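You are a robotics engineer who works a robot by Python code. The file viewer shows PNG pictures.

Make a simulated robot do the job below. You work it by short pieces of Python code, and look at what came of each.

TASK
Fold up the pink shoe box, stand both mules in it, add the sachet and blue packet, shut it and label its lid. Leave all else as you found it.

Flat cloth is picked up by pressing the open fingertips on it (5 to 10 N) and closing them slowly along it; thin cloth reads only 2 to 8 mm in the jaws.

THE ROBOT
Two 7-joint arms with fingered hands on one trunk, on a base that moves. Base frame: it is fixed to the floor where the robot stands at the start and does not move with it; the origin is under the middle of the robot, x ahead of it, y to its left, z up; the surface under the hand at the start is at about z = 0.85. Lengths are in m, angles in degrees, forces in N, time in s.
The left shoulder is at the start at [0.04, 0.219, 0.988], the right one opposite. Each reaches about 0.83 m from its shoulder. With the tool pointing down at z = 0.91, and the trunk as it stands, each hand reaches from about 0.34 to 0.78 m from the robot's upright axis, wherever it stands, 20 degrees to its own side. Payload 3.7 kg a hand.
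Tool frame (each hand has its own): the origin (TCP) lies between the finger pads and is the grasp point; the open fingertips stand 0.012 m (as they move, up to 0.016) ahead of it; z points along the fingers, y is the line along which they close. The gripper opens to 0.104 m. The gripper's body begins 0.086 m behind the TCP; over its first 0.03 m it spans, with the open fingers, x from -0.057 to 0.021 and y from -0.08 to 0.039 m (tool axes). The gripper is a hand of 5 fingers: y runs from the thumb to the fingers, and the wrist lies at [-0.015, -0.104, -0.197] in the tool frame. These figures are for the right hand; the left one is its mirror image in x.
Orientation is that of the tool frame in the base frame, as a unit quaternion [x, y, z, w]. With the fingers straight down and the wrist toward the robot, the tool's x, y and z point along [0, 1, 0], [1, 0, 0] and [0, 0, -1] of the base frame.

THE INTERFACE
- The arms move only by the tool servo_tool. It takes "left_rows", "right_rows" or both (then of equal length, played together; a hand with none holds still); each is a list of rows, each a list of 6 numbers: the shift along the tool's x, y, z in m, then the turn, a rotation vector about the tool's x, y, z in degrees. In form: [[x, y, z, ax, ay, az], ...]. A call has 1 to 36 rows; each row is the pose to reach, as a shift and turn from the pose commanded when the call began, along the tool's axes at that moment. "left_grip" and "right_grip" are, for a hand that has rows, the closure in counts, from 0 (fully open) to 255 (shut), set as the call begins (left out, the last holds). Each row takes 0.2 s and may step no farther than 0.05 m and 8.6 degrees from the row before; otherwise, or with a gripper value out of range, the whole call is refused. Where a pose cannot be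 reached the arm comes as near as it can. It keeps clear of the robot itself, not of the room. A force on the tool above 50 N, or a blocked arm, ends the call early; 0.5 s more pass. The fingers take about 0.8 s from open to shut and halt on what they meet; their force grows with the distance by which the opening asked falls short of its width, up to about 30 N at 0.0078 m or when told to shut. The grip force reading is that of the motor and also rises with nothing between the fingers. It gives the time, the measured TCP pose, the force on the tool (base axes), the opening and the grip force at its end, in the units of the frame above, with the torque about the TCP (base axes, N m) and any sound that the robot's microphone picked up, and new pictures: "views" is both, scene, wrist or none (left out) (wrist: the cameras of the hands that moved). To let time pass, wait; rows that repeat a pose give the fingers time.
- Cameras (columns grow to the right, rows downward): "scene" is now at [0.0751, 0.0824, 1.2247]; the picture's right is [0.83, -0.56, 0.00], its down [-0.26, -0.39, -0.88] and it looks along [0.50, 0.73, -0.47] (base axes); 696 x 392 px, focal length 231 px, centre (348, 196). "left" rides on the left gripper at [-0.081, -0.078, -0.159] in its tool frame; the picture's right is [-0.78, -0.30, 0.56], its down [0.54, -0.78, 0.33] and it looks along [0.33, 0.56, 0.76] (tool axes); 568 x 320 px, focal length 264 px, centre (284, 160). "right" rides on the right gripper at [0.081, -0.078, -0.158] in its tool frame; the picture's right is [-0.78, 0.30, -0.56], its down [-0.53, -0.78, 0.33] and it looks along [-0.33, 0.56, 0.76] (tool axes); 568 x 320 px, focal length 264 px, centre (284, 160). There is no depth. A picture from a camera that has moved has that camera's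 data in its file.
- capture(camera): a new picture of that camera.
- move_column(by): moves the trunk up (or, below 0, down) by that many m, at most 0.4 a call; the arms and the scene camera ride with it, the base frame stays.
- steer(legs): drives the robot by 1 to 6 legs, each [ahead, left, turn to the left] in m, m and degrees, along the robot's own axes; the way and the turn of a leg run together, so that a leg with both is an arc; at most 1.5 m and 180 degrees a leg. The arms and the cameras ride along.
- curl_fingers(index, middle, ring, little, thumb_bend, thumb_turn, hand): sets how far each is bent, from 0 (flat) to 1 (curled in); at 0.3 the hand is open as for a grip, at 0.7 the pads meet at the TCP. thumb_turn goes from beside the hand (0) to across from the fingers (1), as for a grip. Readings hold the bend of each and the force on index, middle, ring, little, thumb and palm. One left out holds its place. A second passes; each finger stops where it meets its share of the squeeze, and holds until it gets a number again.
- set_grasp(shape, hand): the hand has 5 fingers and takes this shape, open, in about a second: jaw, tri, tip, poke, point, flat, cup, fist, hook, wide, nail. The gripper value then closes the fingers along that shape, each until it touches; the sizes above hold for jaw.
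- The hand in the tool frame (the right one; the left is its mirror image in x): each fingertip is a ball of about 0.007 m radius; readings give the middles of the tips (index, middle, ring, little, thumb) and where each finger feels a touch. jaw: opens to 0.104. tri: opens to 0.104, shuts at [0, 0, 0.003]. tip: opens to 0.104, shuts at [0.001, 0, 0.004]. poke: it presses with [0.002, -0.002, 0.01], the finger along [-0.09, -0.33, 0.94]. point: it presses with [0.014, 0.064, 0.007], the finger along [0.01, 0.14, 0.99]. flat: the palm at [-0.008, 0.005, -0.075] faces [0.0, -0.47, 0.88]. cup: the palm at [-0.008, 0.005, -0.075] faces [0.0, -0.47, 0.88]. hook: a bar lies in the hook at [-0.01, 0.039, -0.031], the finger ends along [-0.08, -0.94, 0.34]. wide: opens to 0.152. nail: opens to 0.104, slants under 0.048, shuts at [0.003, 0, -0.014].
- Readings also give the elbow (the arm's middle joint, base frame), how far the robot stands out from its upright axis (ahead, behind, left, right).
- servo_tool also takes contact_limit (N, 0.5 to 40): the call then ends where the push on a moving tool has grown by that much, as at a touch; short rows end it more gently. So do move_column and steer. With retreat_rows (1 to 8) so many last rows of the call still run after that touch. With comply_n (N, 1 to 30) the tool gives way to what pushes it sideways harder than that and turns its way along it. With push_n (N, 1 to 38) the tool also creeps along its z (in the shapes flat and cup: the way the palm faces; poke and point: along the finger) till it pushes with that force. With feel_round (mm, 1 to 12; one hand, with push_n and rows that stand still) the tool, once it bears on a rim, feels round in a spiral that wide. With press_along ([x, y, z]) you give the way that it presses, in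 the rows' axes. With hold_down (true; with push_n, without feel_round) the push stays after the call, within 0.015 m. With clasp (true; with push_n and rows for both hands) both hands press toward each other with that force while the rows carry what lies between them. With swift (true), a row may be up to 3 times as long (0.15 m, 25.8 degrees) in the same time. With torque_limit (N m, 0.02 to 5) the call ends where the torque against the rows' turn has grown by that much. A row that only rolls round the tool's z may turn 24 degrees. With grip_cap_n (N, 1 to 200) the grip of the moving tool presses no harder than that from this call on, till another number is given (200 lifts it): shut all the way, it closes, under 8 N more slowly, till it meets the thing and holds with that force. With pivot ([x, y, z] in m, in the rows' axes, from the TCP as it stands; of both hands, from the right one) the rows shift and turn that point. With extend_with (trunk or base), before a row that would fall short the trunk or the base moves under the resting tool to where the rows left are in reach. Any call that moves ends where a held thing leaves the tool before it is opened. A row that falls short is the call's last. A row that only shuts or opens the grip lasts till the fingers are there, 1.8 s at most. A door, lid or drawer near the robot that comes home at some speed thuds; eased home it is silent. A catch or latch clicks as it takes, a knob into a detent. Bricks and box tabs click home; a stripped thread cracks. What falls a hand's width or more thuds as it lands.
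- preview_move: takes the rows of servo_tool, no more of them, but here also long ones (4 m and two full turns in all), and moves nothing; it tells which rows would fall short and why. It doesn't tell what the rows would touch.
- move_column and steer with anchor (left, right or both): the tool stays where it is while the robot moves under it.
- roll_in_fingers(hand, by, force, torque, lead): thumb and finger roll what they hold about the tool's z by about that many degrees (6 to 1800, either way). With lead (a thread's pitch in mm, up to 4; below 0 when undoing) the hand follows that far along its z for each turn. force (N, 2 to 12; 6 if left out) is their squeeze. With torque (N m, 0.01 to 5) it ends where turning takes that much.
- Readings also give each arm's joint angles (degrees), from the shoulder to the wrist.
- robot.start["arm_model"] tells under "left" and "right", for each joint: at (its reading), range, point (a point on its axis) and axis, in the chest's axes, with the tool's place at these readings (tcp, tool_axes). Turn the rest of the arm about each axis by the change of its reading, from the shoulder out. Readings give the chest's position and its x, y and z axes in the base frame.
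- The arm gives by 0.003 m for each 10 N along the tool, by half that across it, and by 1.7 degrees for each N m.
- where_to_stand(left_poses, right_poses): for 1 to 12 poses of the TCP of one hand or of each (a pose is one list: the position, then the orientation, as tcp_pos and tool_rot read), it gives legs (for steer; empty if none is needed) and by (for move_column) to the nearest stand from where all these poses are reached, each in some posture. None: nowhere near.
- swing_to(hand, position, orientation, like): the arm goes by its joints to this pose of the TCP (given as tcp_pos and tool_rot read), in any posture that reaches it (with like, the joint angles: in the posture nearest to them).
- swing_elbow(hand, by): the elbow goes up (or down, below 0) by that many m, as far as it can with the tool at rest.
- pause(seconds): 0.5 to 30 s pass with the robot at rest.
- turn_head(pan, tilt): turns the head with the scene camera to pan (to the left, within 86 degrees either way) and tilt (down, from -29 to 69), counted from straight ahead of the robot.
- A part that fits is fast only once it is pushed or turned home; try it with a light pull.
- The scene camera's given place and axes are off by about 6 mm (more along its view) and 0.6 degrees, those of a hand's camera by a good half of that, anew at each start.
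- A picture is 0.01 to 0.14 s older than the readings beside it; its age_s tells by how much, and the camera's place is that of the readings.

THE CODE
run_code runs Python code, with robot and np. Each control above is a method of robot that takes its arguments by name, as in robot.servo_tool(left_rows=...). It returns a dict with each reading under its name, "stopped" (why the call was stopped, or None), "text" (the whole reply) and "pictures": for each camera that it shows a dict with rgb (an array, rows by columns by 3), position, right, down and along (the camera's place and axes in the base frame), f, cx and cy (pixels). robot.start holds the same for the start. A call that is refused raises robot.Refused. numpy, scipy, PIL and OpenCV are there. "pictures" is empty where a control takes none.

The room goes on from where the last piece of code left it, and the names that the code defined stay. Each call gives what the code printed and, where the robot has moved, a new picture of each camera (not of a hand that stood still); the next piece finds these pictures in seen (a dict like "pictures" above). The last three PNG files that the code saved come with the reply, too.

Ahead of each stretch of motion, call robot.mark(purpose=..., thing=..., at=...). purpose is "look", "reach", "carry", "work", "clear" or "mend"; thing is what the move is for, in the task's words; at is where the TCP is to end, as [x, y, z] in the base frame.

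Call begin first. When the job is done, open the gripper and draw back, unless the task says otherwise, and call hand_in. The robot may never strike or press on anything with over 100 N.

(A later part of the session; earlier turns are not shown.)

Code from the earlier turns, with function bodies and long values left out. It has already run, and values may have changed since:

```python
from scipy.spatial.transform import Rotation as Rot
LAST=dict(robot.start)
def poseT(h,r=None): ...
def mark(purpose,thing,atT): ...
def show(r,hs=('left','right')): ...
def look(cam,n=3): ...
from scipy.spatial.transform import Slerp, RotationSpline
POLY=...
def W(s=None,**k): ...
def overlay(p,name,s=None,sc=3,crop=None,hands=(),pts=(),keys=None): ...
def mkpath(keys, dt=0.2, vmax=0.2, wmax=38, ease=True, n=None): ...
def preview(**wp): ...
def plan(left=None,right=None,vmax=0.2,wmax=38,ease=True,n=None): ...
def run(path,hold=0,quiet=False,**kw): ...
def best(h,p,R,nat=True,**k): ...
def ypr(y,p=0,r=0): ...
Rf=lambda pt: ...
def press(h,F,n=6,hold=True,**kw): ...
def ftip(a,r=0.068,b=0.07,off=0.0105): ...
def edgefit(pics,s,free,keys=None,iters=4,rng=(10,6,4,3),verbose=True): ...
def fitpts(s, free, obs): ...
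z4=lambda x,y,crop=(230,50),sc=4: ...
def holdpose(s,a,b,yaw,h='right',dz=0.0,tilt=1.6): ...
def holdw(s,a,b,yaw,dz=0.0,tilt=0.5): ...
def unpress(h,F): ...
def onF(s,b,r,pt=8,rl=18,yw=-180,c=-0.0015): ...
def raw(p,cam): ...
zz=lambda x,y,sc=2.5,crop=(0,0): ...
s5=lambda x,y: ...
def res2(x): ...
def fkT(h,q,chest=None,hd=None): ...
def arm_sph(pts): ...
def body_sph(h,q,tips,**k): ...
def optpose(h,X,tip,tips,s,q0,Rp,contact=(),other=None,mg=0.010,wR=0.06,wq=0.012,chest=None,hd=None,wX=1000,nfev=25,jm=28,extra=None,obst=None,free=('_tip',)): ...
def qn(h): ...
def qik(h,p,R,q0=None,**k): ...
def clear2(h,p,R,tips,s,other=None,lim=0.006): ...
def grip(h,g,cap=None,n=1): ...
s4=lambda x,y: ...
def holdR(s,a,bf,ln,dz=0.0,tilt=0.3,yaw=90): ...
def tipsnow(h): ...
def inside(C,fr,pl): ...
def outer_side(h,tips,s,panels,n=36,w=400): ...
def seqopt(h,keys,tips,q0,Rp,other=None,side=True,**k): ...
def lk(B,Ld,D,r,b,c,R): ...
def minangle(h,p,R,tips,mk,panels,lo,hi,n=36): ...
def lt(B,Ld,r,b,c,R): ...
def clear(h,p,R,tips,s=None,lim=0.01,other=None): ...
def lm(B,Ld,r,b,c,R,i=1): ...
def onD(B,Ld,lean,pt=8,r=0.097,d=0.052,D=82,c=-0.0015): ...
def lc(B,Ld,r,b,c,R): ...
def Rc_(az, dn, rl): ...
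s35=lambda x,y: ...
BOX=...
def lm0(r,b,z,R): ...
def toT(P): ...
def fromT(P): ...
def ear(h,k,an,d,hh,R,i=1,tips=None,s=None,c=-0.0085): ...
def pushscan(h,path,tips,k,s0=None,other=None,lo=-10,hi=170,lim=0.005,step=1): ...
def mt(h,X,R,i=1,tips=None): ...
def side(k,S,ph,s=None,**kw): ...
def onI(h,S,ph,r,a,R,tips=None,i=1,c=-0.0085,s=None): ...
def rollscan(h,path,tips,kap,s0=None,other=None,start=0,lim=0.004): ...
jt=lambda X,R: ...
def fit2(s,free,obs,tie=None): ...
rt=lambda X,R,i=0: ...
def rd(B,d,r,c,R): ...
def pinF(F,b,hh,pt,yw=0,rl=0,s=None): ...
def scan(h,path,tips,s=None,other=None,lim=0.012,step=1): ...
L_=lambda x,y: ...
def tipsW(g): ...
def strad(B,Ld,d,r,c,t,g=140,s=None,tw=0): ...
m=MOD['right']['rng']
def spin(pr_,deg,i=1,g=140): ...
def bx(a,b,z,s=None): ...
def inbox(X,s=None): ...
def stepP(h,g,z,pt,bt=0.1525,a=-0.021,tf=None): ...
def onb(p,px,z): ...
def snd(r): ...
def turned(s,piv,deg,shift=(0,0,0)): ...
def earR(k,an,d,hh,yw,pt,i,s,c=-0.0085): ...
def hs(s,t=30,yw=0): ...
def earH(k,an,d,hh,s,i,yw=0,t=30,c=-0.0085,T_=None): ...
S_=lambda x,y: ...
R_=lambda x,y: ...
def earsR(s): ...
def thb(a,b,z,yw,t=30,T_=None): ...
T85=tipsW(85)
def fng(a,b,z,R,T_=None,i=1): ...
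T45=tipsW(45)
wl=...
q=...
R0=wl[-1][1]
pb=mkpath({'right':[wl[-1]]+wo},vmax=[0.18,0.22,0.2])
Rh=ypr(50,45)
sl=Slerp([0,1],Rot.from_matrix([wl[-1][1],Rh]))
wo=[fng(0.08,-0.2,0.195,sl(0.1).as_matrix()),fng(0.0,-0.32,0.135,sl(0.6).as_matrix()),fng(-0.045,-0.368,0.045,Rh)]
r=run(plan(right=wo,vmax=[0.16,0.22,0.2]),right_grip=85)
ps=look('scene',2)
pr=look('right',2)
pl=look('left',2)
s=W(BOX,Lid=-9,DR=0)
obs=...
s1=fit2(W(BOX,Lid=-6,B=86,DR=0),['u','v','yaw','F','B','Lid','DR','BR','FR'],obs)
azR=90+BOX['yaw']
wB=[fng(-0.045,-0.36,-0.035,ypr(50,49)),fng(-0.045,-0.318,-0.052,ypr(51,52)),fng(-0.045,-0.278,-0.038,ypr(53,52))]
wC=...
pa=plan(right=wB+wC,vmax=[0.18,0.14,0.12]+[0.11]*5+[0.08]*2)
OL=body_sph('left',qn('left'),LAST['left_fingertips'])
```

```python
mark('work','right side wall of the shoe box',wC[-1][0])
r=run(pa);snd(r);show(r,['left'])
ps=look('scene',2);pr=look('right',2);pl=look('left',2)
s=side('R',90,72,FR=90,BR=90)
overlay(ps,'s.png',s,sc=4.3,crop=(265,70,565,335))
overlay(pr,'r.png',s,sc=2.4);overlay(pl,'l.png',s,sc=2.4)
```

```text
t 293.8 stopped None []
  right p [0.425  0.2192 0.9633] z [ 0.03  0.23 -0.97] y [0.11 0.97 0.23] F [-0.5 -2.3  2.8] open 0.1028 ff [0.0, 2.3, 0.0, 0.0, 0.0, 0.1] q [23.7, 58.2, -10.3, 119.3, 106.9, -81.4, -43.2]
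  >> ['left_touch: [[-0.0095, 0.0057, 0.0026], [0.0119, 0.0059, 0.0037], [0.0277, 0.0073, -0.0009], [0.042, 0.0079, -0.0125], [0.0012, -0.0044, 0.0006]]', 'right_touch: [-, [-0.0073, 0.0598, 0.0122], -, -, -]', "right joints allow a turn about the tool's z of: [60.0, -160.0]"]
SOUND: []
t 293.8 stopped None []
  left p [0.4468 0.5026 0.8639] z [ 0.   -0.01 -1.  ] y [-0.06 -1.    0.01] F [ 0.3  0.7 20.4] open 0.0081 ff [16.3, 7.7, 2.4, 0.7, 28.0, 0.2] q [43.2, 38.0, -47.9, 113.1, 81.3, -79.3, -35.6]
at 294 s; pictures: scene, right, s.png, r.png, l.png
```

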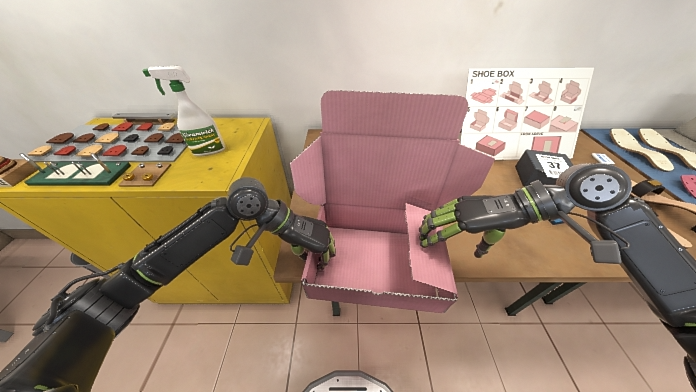

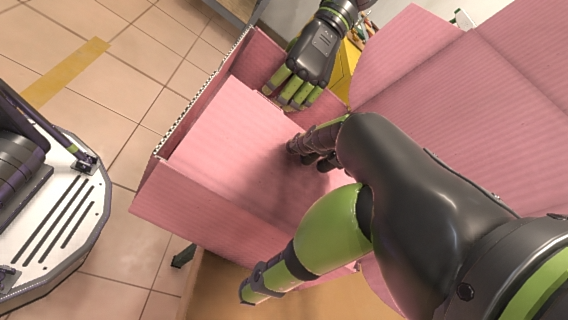

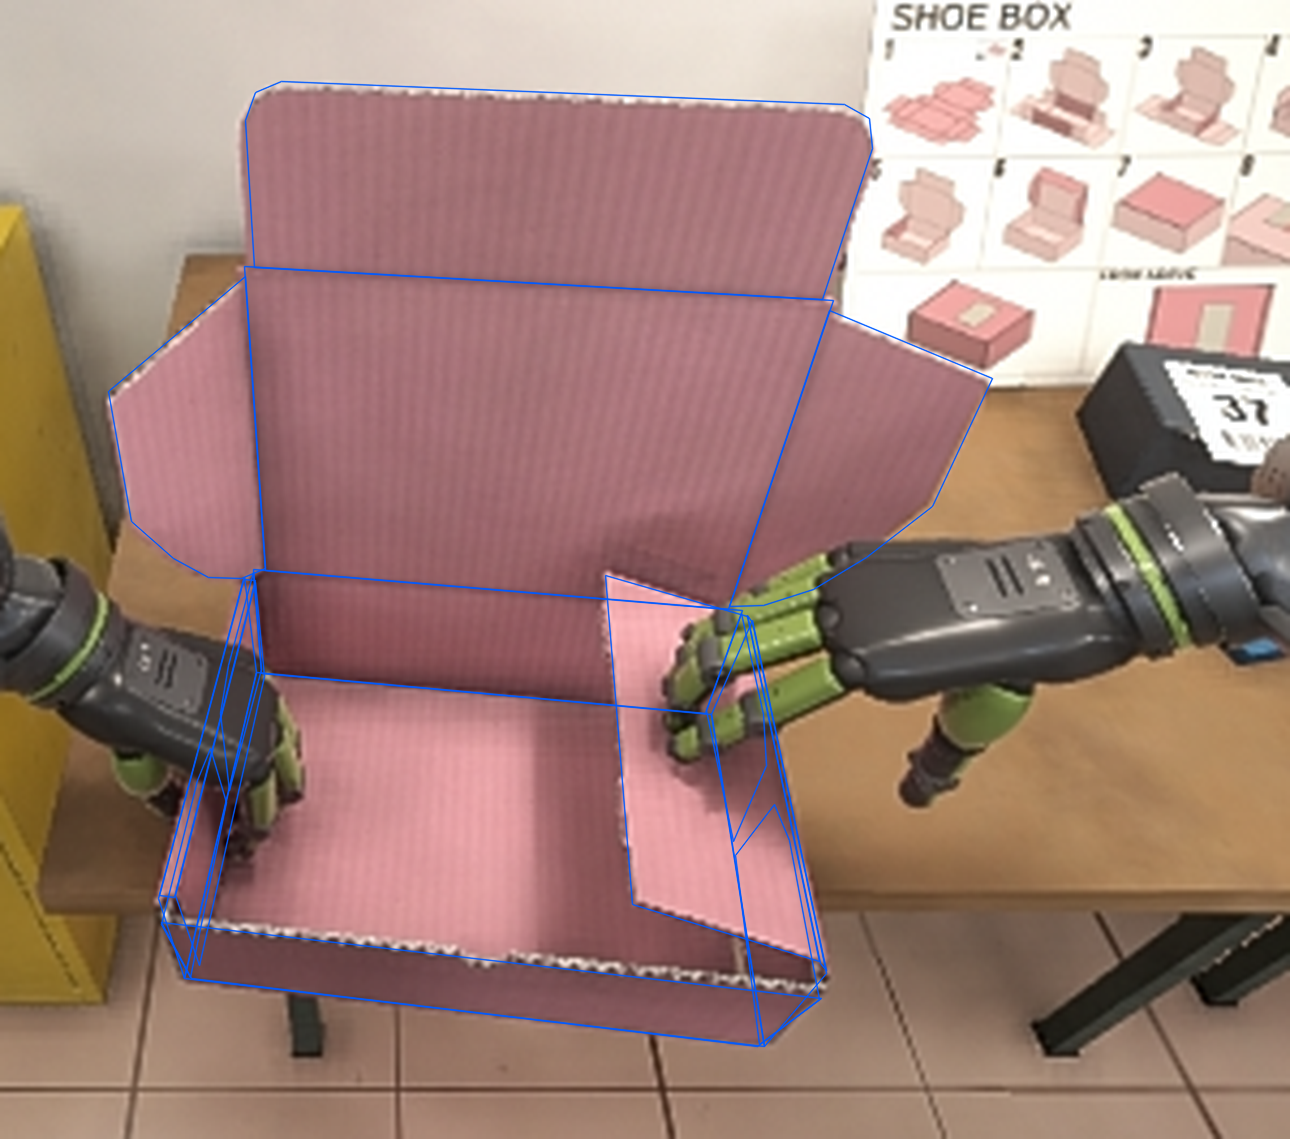

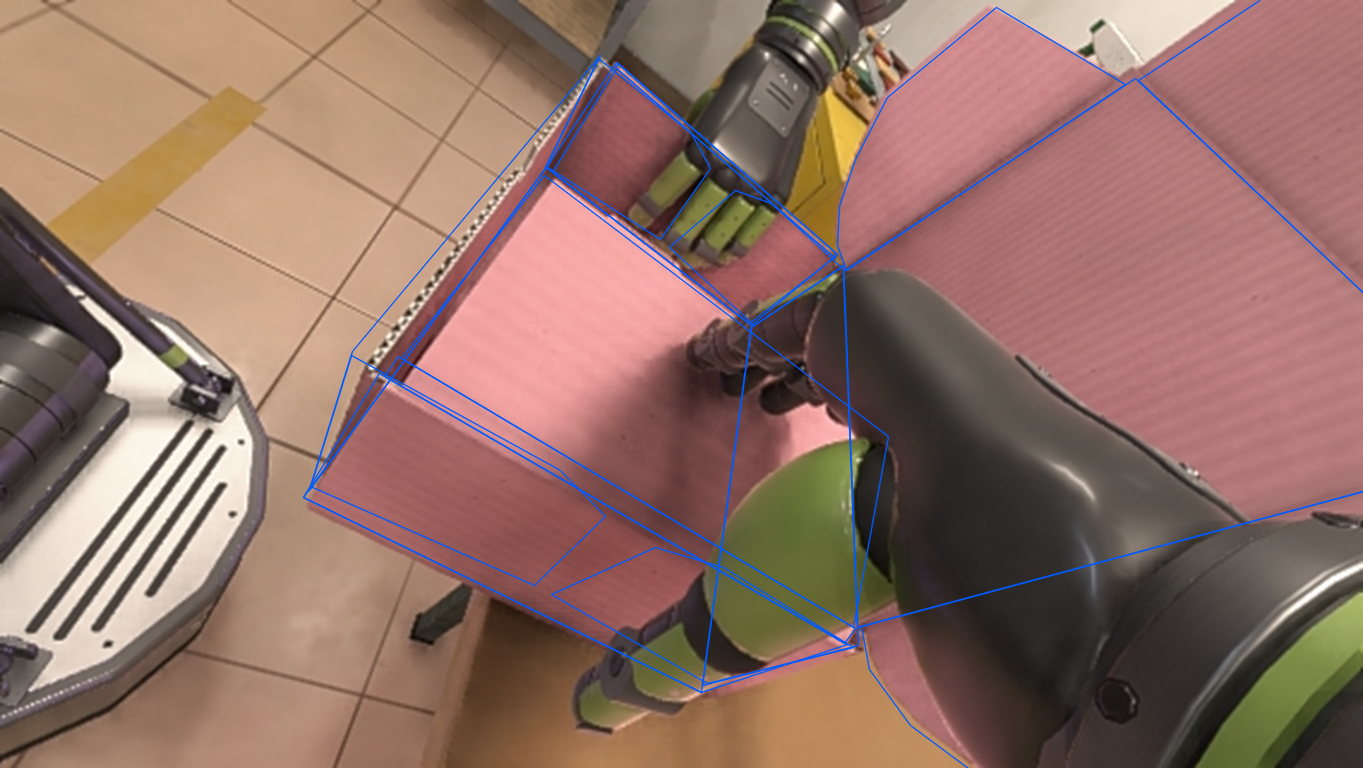

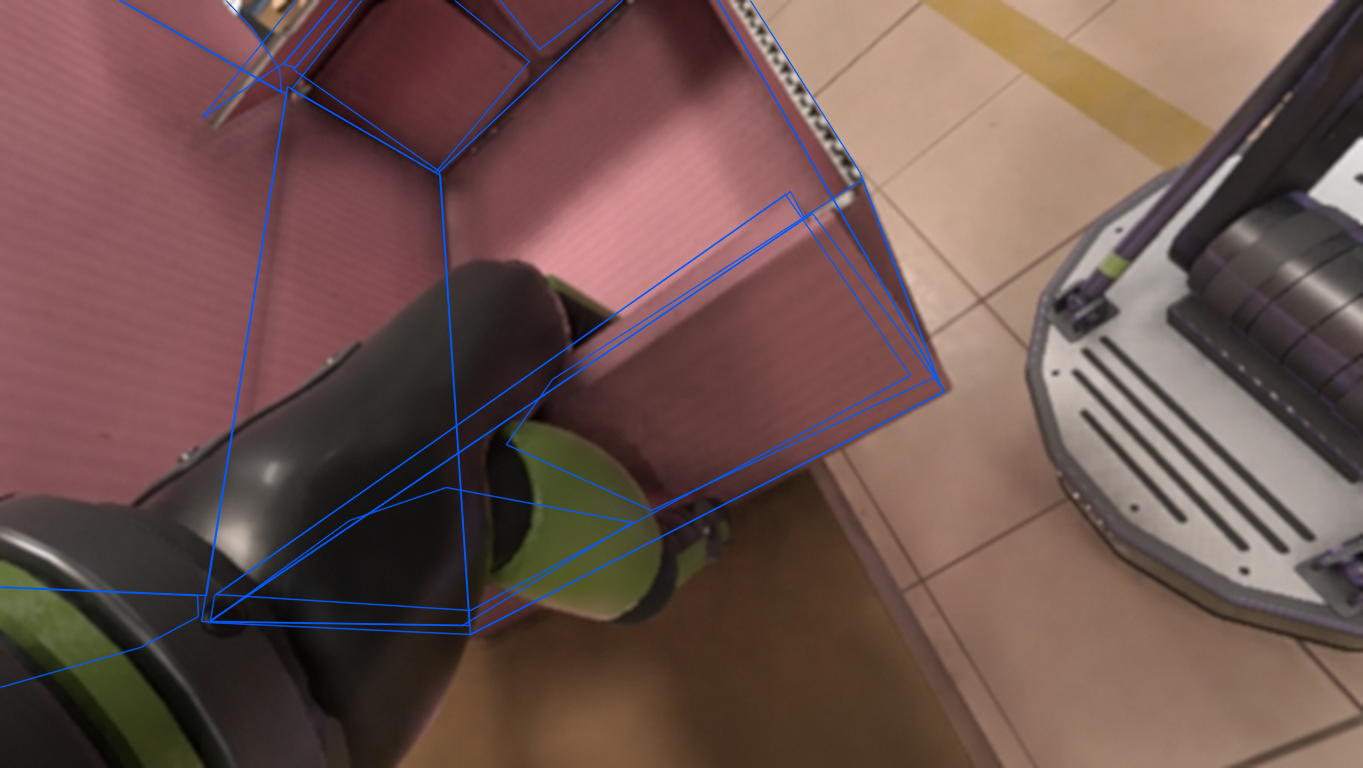

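```python
import inspect
print(BOX)
print(poseT('left'), poseT('right'))
```

```text
{'u': 0.4496914658413273, 'v': 0.36048763173006587, 'yaw': -6.714327322514834, 'z': 0.8525, 'F': 83.77808095312645, 'B': 84.39296624052854, 'FL': 90, 'FR': 86.05116037477535, 'BL': 90, 'BR': 85.48629333718033, 'SL': 90, 'SR': 0, 'TL': 90.0, 'TR': 0, 'IL': 90.0, 'IR': 0, 'Lid': -0.12515698026316058, 'DL': 51.30052625049068, 'DR': 0.5007142230398594, 'Tuck': 0, 'pitch': 0, 'roll': 0}
(array([0.4468, 0.5026, 0.8639]), array([[ 0.9982, -0.06  ,  0.0043],
       [-0.0599, -0.9982, -0.0073],
       [ 0.0048,  0.007 , -1.    ]])) (array([0.425 , 0.2192, 0.9633]), array([[-0.9939,  0.1075,  0.0254],
       [ 0.1104,  0.9669,  0.2301],
       [ 0.0002,  0.2315, -0.9728]]))
at 294 s; pictures: none, as the robot has not moved
```

```python
ps=look('scene');pr=look('right')
sR=side('R',90,72,FR=90,BR=90)
overlay(ps,'a.png',sR,sc=3,crop=(200,130,600,392))
overlay(pr,'b.png',None,sc=2)
azR=90+BOX['yaw']
for ph,pt in((82,20),(100,15),(120,9)):
    p,R=onI('right',90,ph,0.056,0.005,ypr(azR,pt),tipsW(154))
    print(ph,p,inbox(p),'thumb',inbox(p+R@tipsW(154)[4]),'mid',inbox(p+R@tipsW(154)[1]))
for g,z,pt in((176,0.052,3),(211,0.038,0)):
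    p,R=stepP('right',g,z,pt,a=0.0,tf=tipsW);print(g,inbox(p),'thumb',inbox(p+R@tipsW(g)[4]),'mid',inbox(p+R@tipsW(g)[1]))
p,R=poseT('right');print(inbox(p),[inbox(p+R@np.array(t)) for t in LAST['right_fingertips']])
print(LAST['right_opening'])
```

```text
82 [0.4296 0.2415 0.9547] [-0.006  -0.1205  0.1022] thumb [-0.006  -0.1559  0.0865] mid [ 0.005  -0.0836  0.111 ]
100 [0.4299 0.244  0.9396] [-0.006  -0.118   0.0871] thumb [-0.006  -0.1546  0.0745] mid [ 0.005  -0.0805  0.0926]
120 [0.4295 0.2405 0.9232] [-0.006  -0.1215  0.0707] thumb [-0.006  -0.1593  0.0621] mid [ 0.005  -0.0837  0.0724]
176 [ 0.     -0.1207  0.0564] thumb [ 0.     -0.1525  0.052 ] mid [ 0.011  -0.0896  0.0538]
211 [ 0.     -0.1312  0.0409] thumb [ 0.     -0.1525  0.038 ] mid [ 0.011  -0.1108  0.0367]
[-0.008  -0.1432  0.1108] [array([-0.0142, -0.0865,  0.121 ]), array([ 0.0024, -0.0863,  0.1194]), array([ 0.019 , -0.0866,  0.1243]), array([ 0.0348, -0.0917,  0.1425]), array([-0.007 , -0.1998,  0.0965])]
0.1028
at 294 s; pictures: a.png, b.png
```

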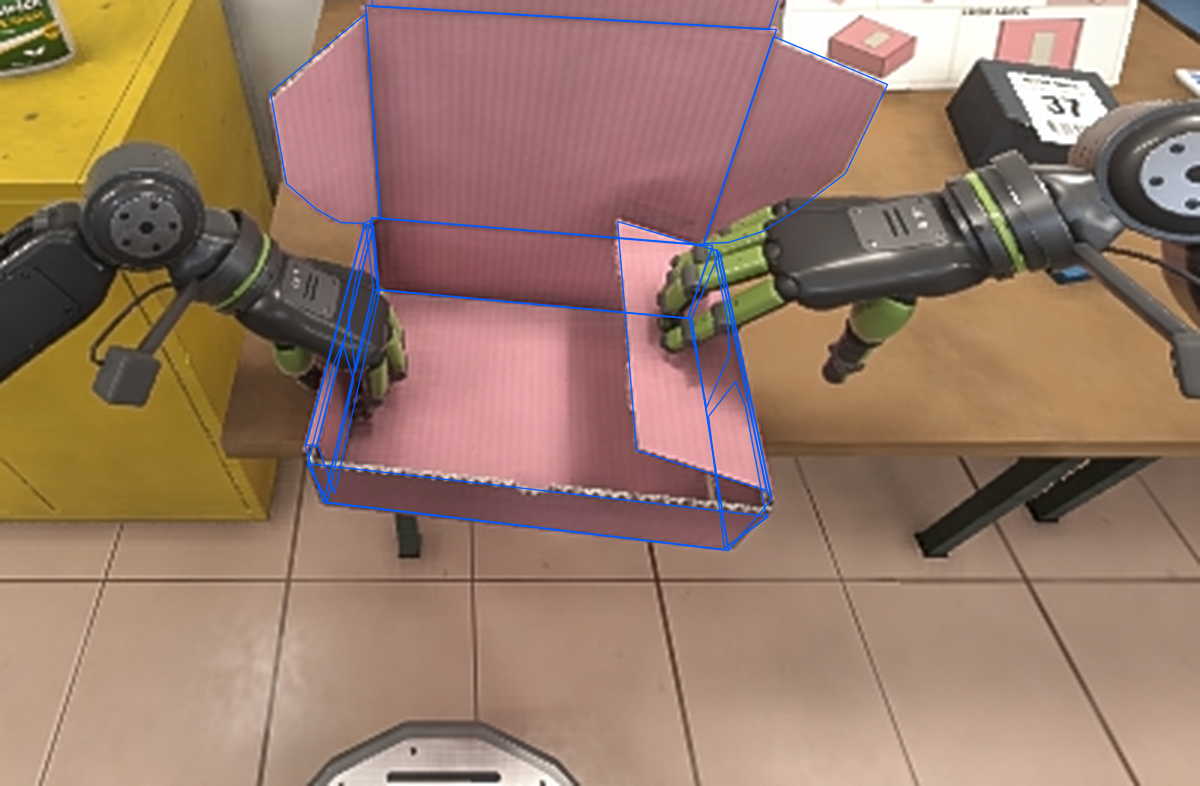

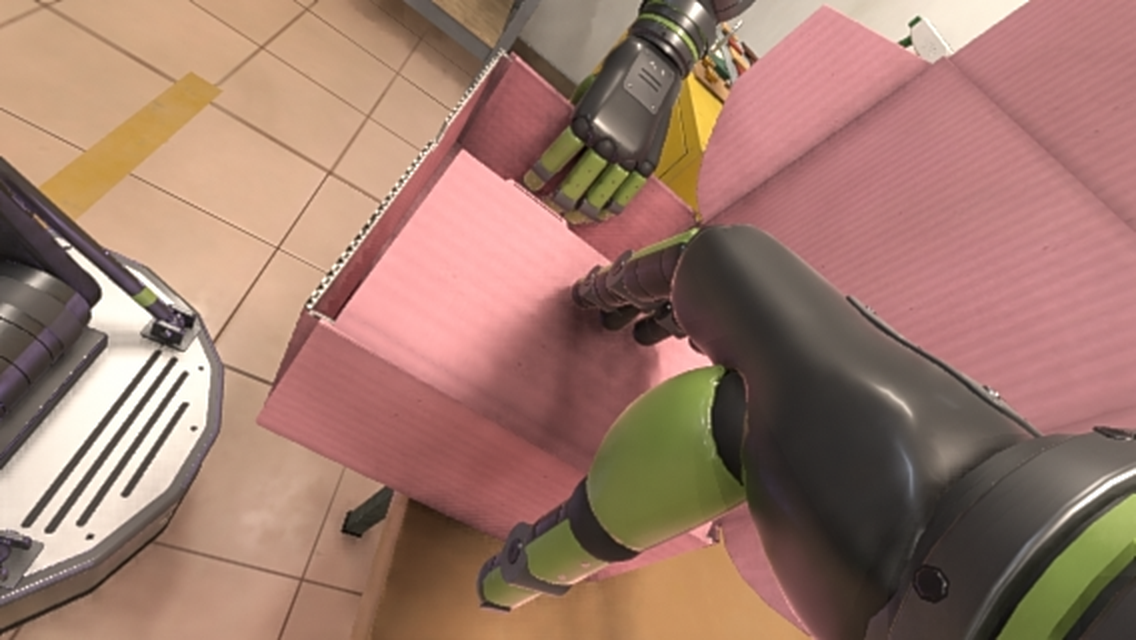

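```python
w=[onI('right',90,ph,0.056,0.006,ypr(azR,pt),tipsW(154)) for ph,pt in((82,17),(100,14),(120,9))]
preview(right=w)
mark('work','right inner wall of the shoe box',w[-1][0])
r=run(plan(right=w,vmax=0.055),hold=1,right_grip=154,grip_cap_n=16);snd(r)
print(LAST['right_fingertips'],LAST.get('right_touch'))
p,R=poseT('right');print(inbox(p),[inbox(p+R@np.array(t)) for t in LAST['right_fingertips']])
show(r,['left'])
ps=look('scene');pr=look('right')
overlay(ps,'a.png',side('R',90,120,FR=90,BR=90),sc=3,crop=(200,130,600,392))
overlay(pr,'b.png',None,sc=2)
```

```text
every row is in reach
right fingertips at the last pose, as now bent (base frame): [[0.263, 0.453, 0.928], [0.28, 0.458, 0.927], [0.296, 0.464, 0.931], [0.311, 0.465, 0.95], [0.305, 0.346, 0.911]]
  [right off target by 0.0102 m, 1.8 deg]
t 295.9 stopped None []
  right p [0.43   0.2437 0.9329] z [ 0.03  0.18 -0.98] y [0.12 0.98 0.18] F [-1.2 -2.3 21.1] open 0.0597 ff [0.2, 18.6, 0.0, 0.0, 0.0, 0.0] q [25.2, 54.4, -17.0, 120.3, 98.5, -79.5, -41.0]
  >> ['left_touch: [[-0.009, 0.0054, 0.0032], [0.0107, 0.0054, 0.0035], [0.0278, 0.0068, -0.0008], [0.0415, 0.0084, -0.013], [0.0011, -0.0033, 0.0009]]', 'right_touch: [-, [-0.009, 0.0329, 0.0087], -, -, -]', "right joints allow a turn about the tool's z of: [60.0, -160.0]"]
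SOUND: []
[[0.0063, 0.0379, 0.0039], [-0.0115, 0.0341, 0.0011], [-0.0282, 0.037, 0.0011], [-0.0424, 0.0394, -0.0119], [0.0006, -0.0384, 0.0029]] [None, [-0.009, 0.0329, 0.0087], None, None, None]
[-0.0059 -0.1183  0.0804] [array([-0.0121, -0.0803,  0.0834]), array([ 0.0056, -0.0846,  0.0857]), array([ 0.0223, -0.0818,  0.0865]), array([ 0.0364, -0.0819,  0.0999]), array([-0.0065, -0.1555,  0.0705])]
t 295.9 stopped None []
  left p [0.4465 0.5027 0.8638] z [ 0.01 -0.01 -1.  ] y [-0.06 -1.    0.01] F [ 3.  -0.3 21. ] open 0.0081 ff [16.8, 8.0, 2.5, 0.7, 27.5, 0.2] q [43.2, 38.0, -47.9, 112.9, 81.1, -79.1, -35.7]
at 296 s; pictures: scene, right, a.png, b.png
```

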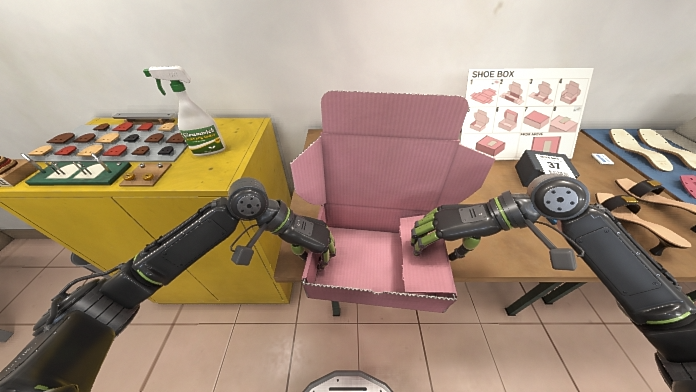

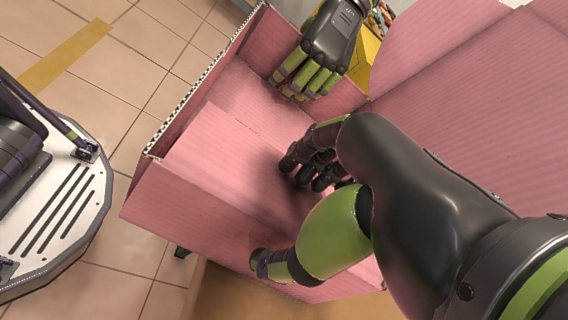

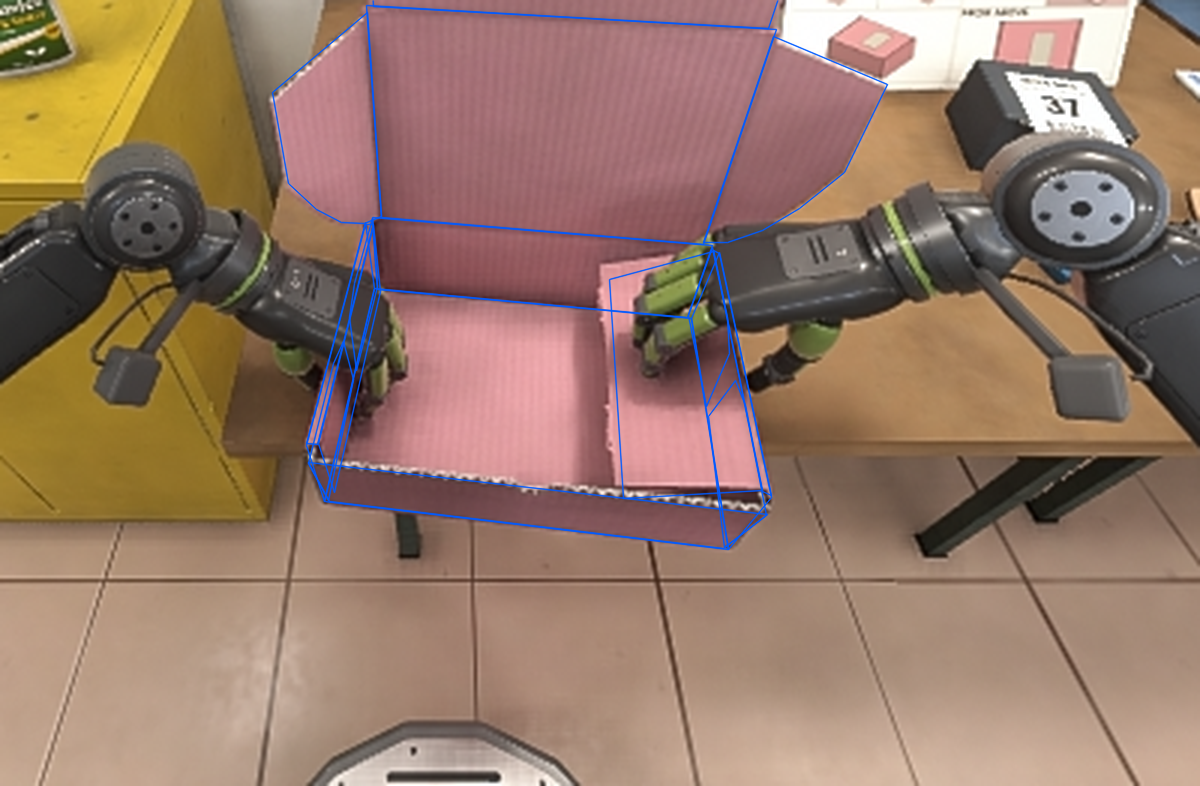

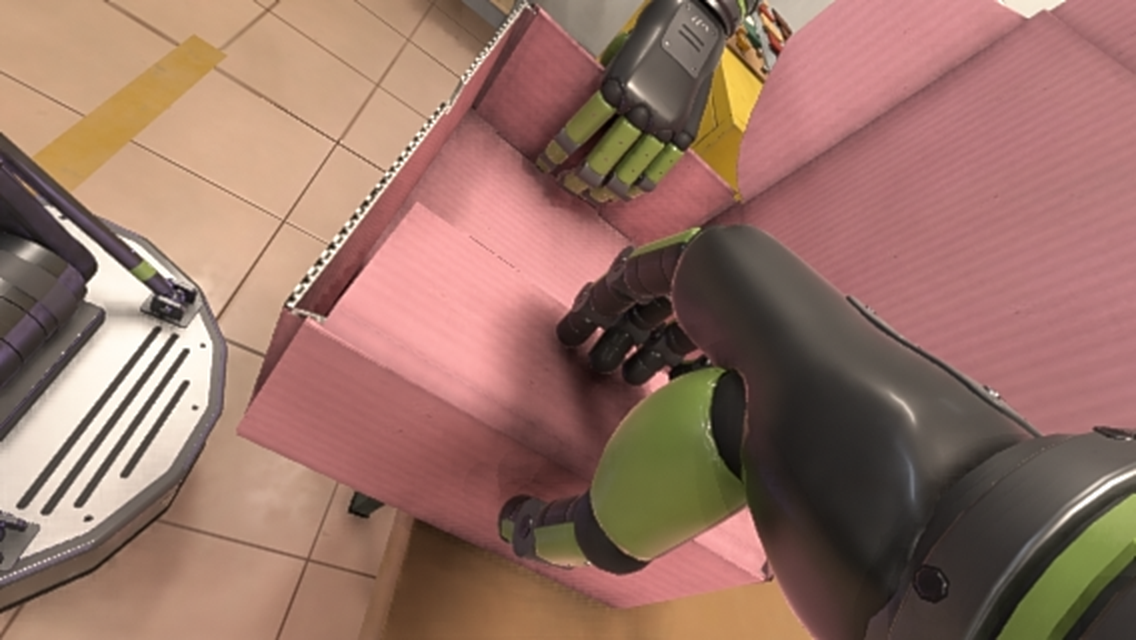

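```python
pl=look('left')
sR=side('R',90,105,FR=90,BR=90)
overlay(pl,'a.png',None,sc=2.5)
overlay(pl,'b.png',sR,sc=2.5)
overlay(ps,'c.png',None,sc=8,crop=(380,195,490,320))
```

```text
at 296 s; pictures: a.png, b.png, c.png
```

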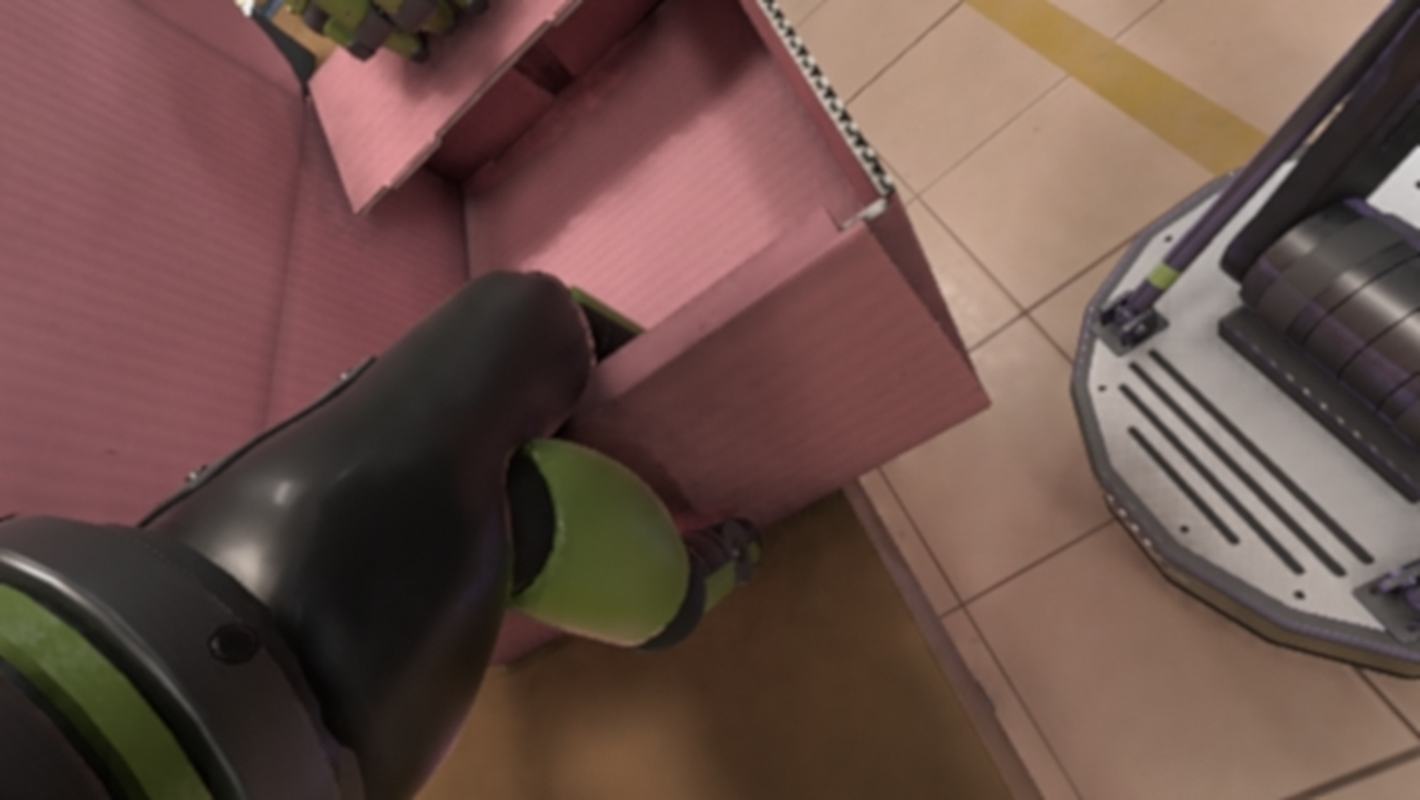

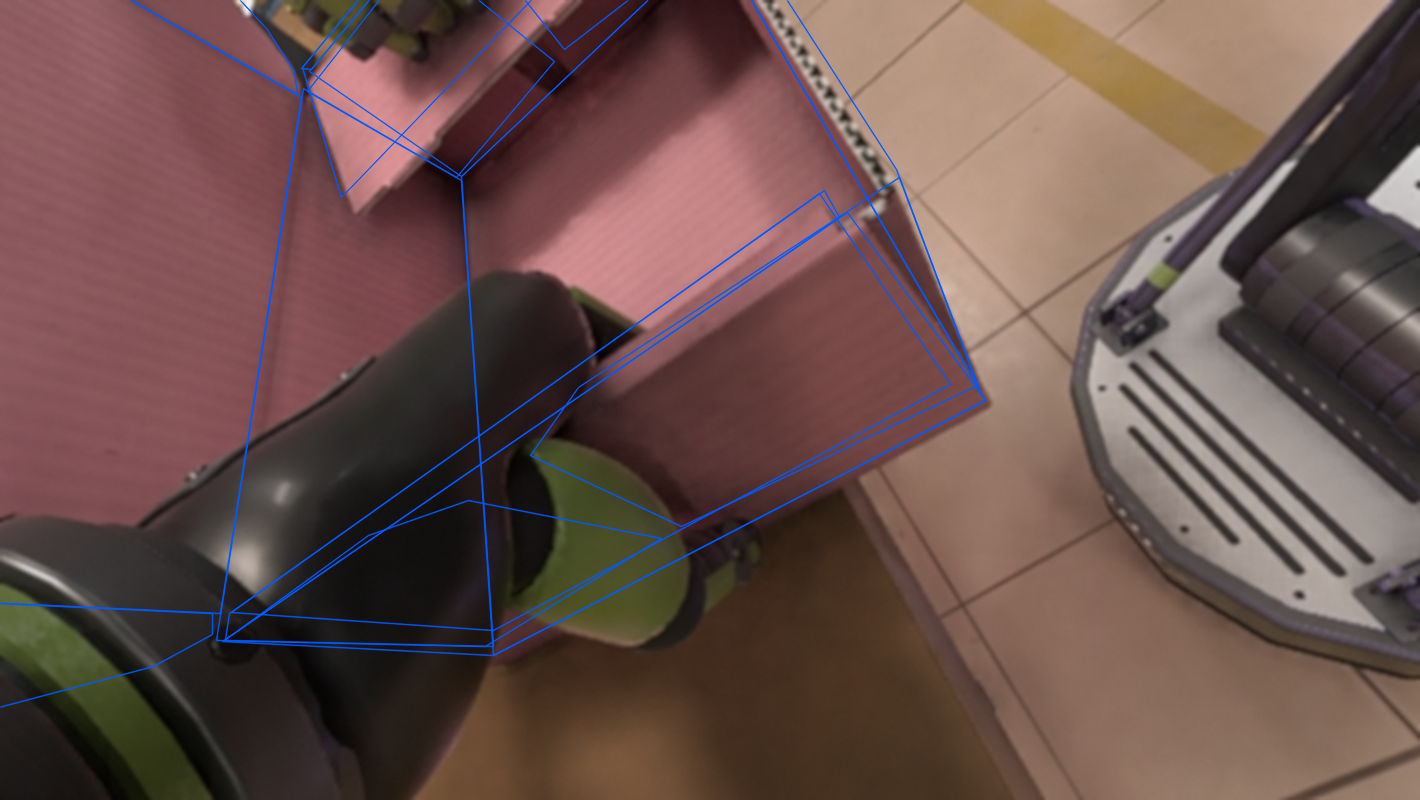

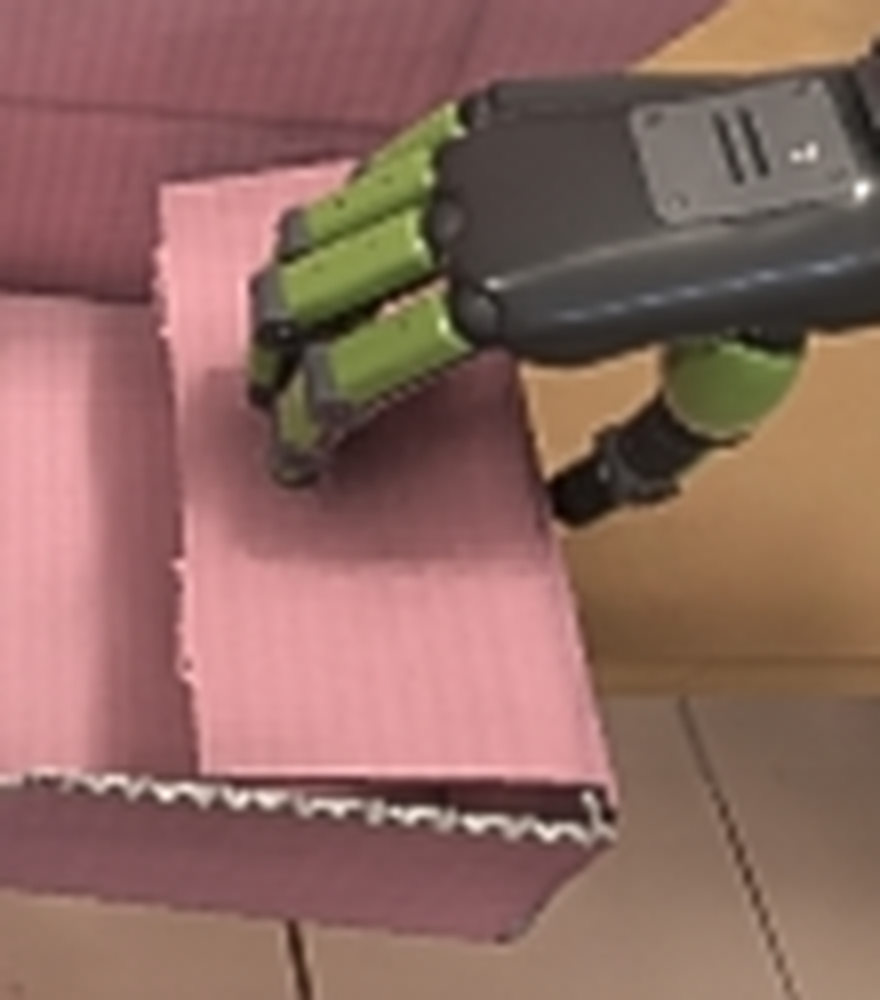

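```python
pl=look('left',8)
q=dict(pl);g=np.clip((np.asarray(pl['rgb'],float)/255)**0.6*255*1.1,0,255);q['rgb']=g
overlay(q,'a.png',None,sc=8,crop=(110,0,310,110))
overlay(q,'b.png',side('R',90,108,FR=90,BR=90),sc=8,crop=(110,0,310,110))
overlay(pr,'c.png',None,sc=6,crop=(110,80,330,250))
print(POLY['BR'] if 'BR' in POLY else POLY.keys())
```

```text
[(0, 0.003), (0.093, 0.003), (0.093, 0.069), (0.07, 0.081), (0, 0.086)]
at 296 s; pictures: a.png, b.png, c.png
```

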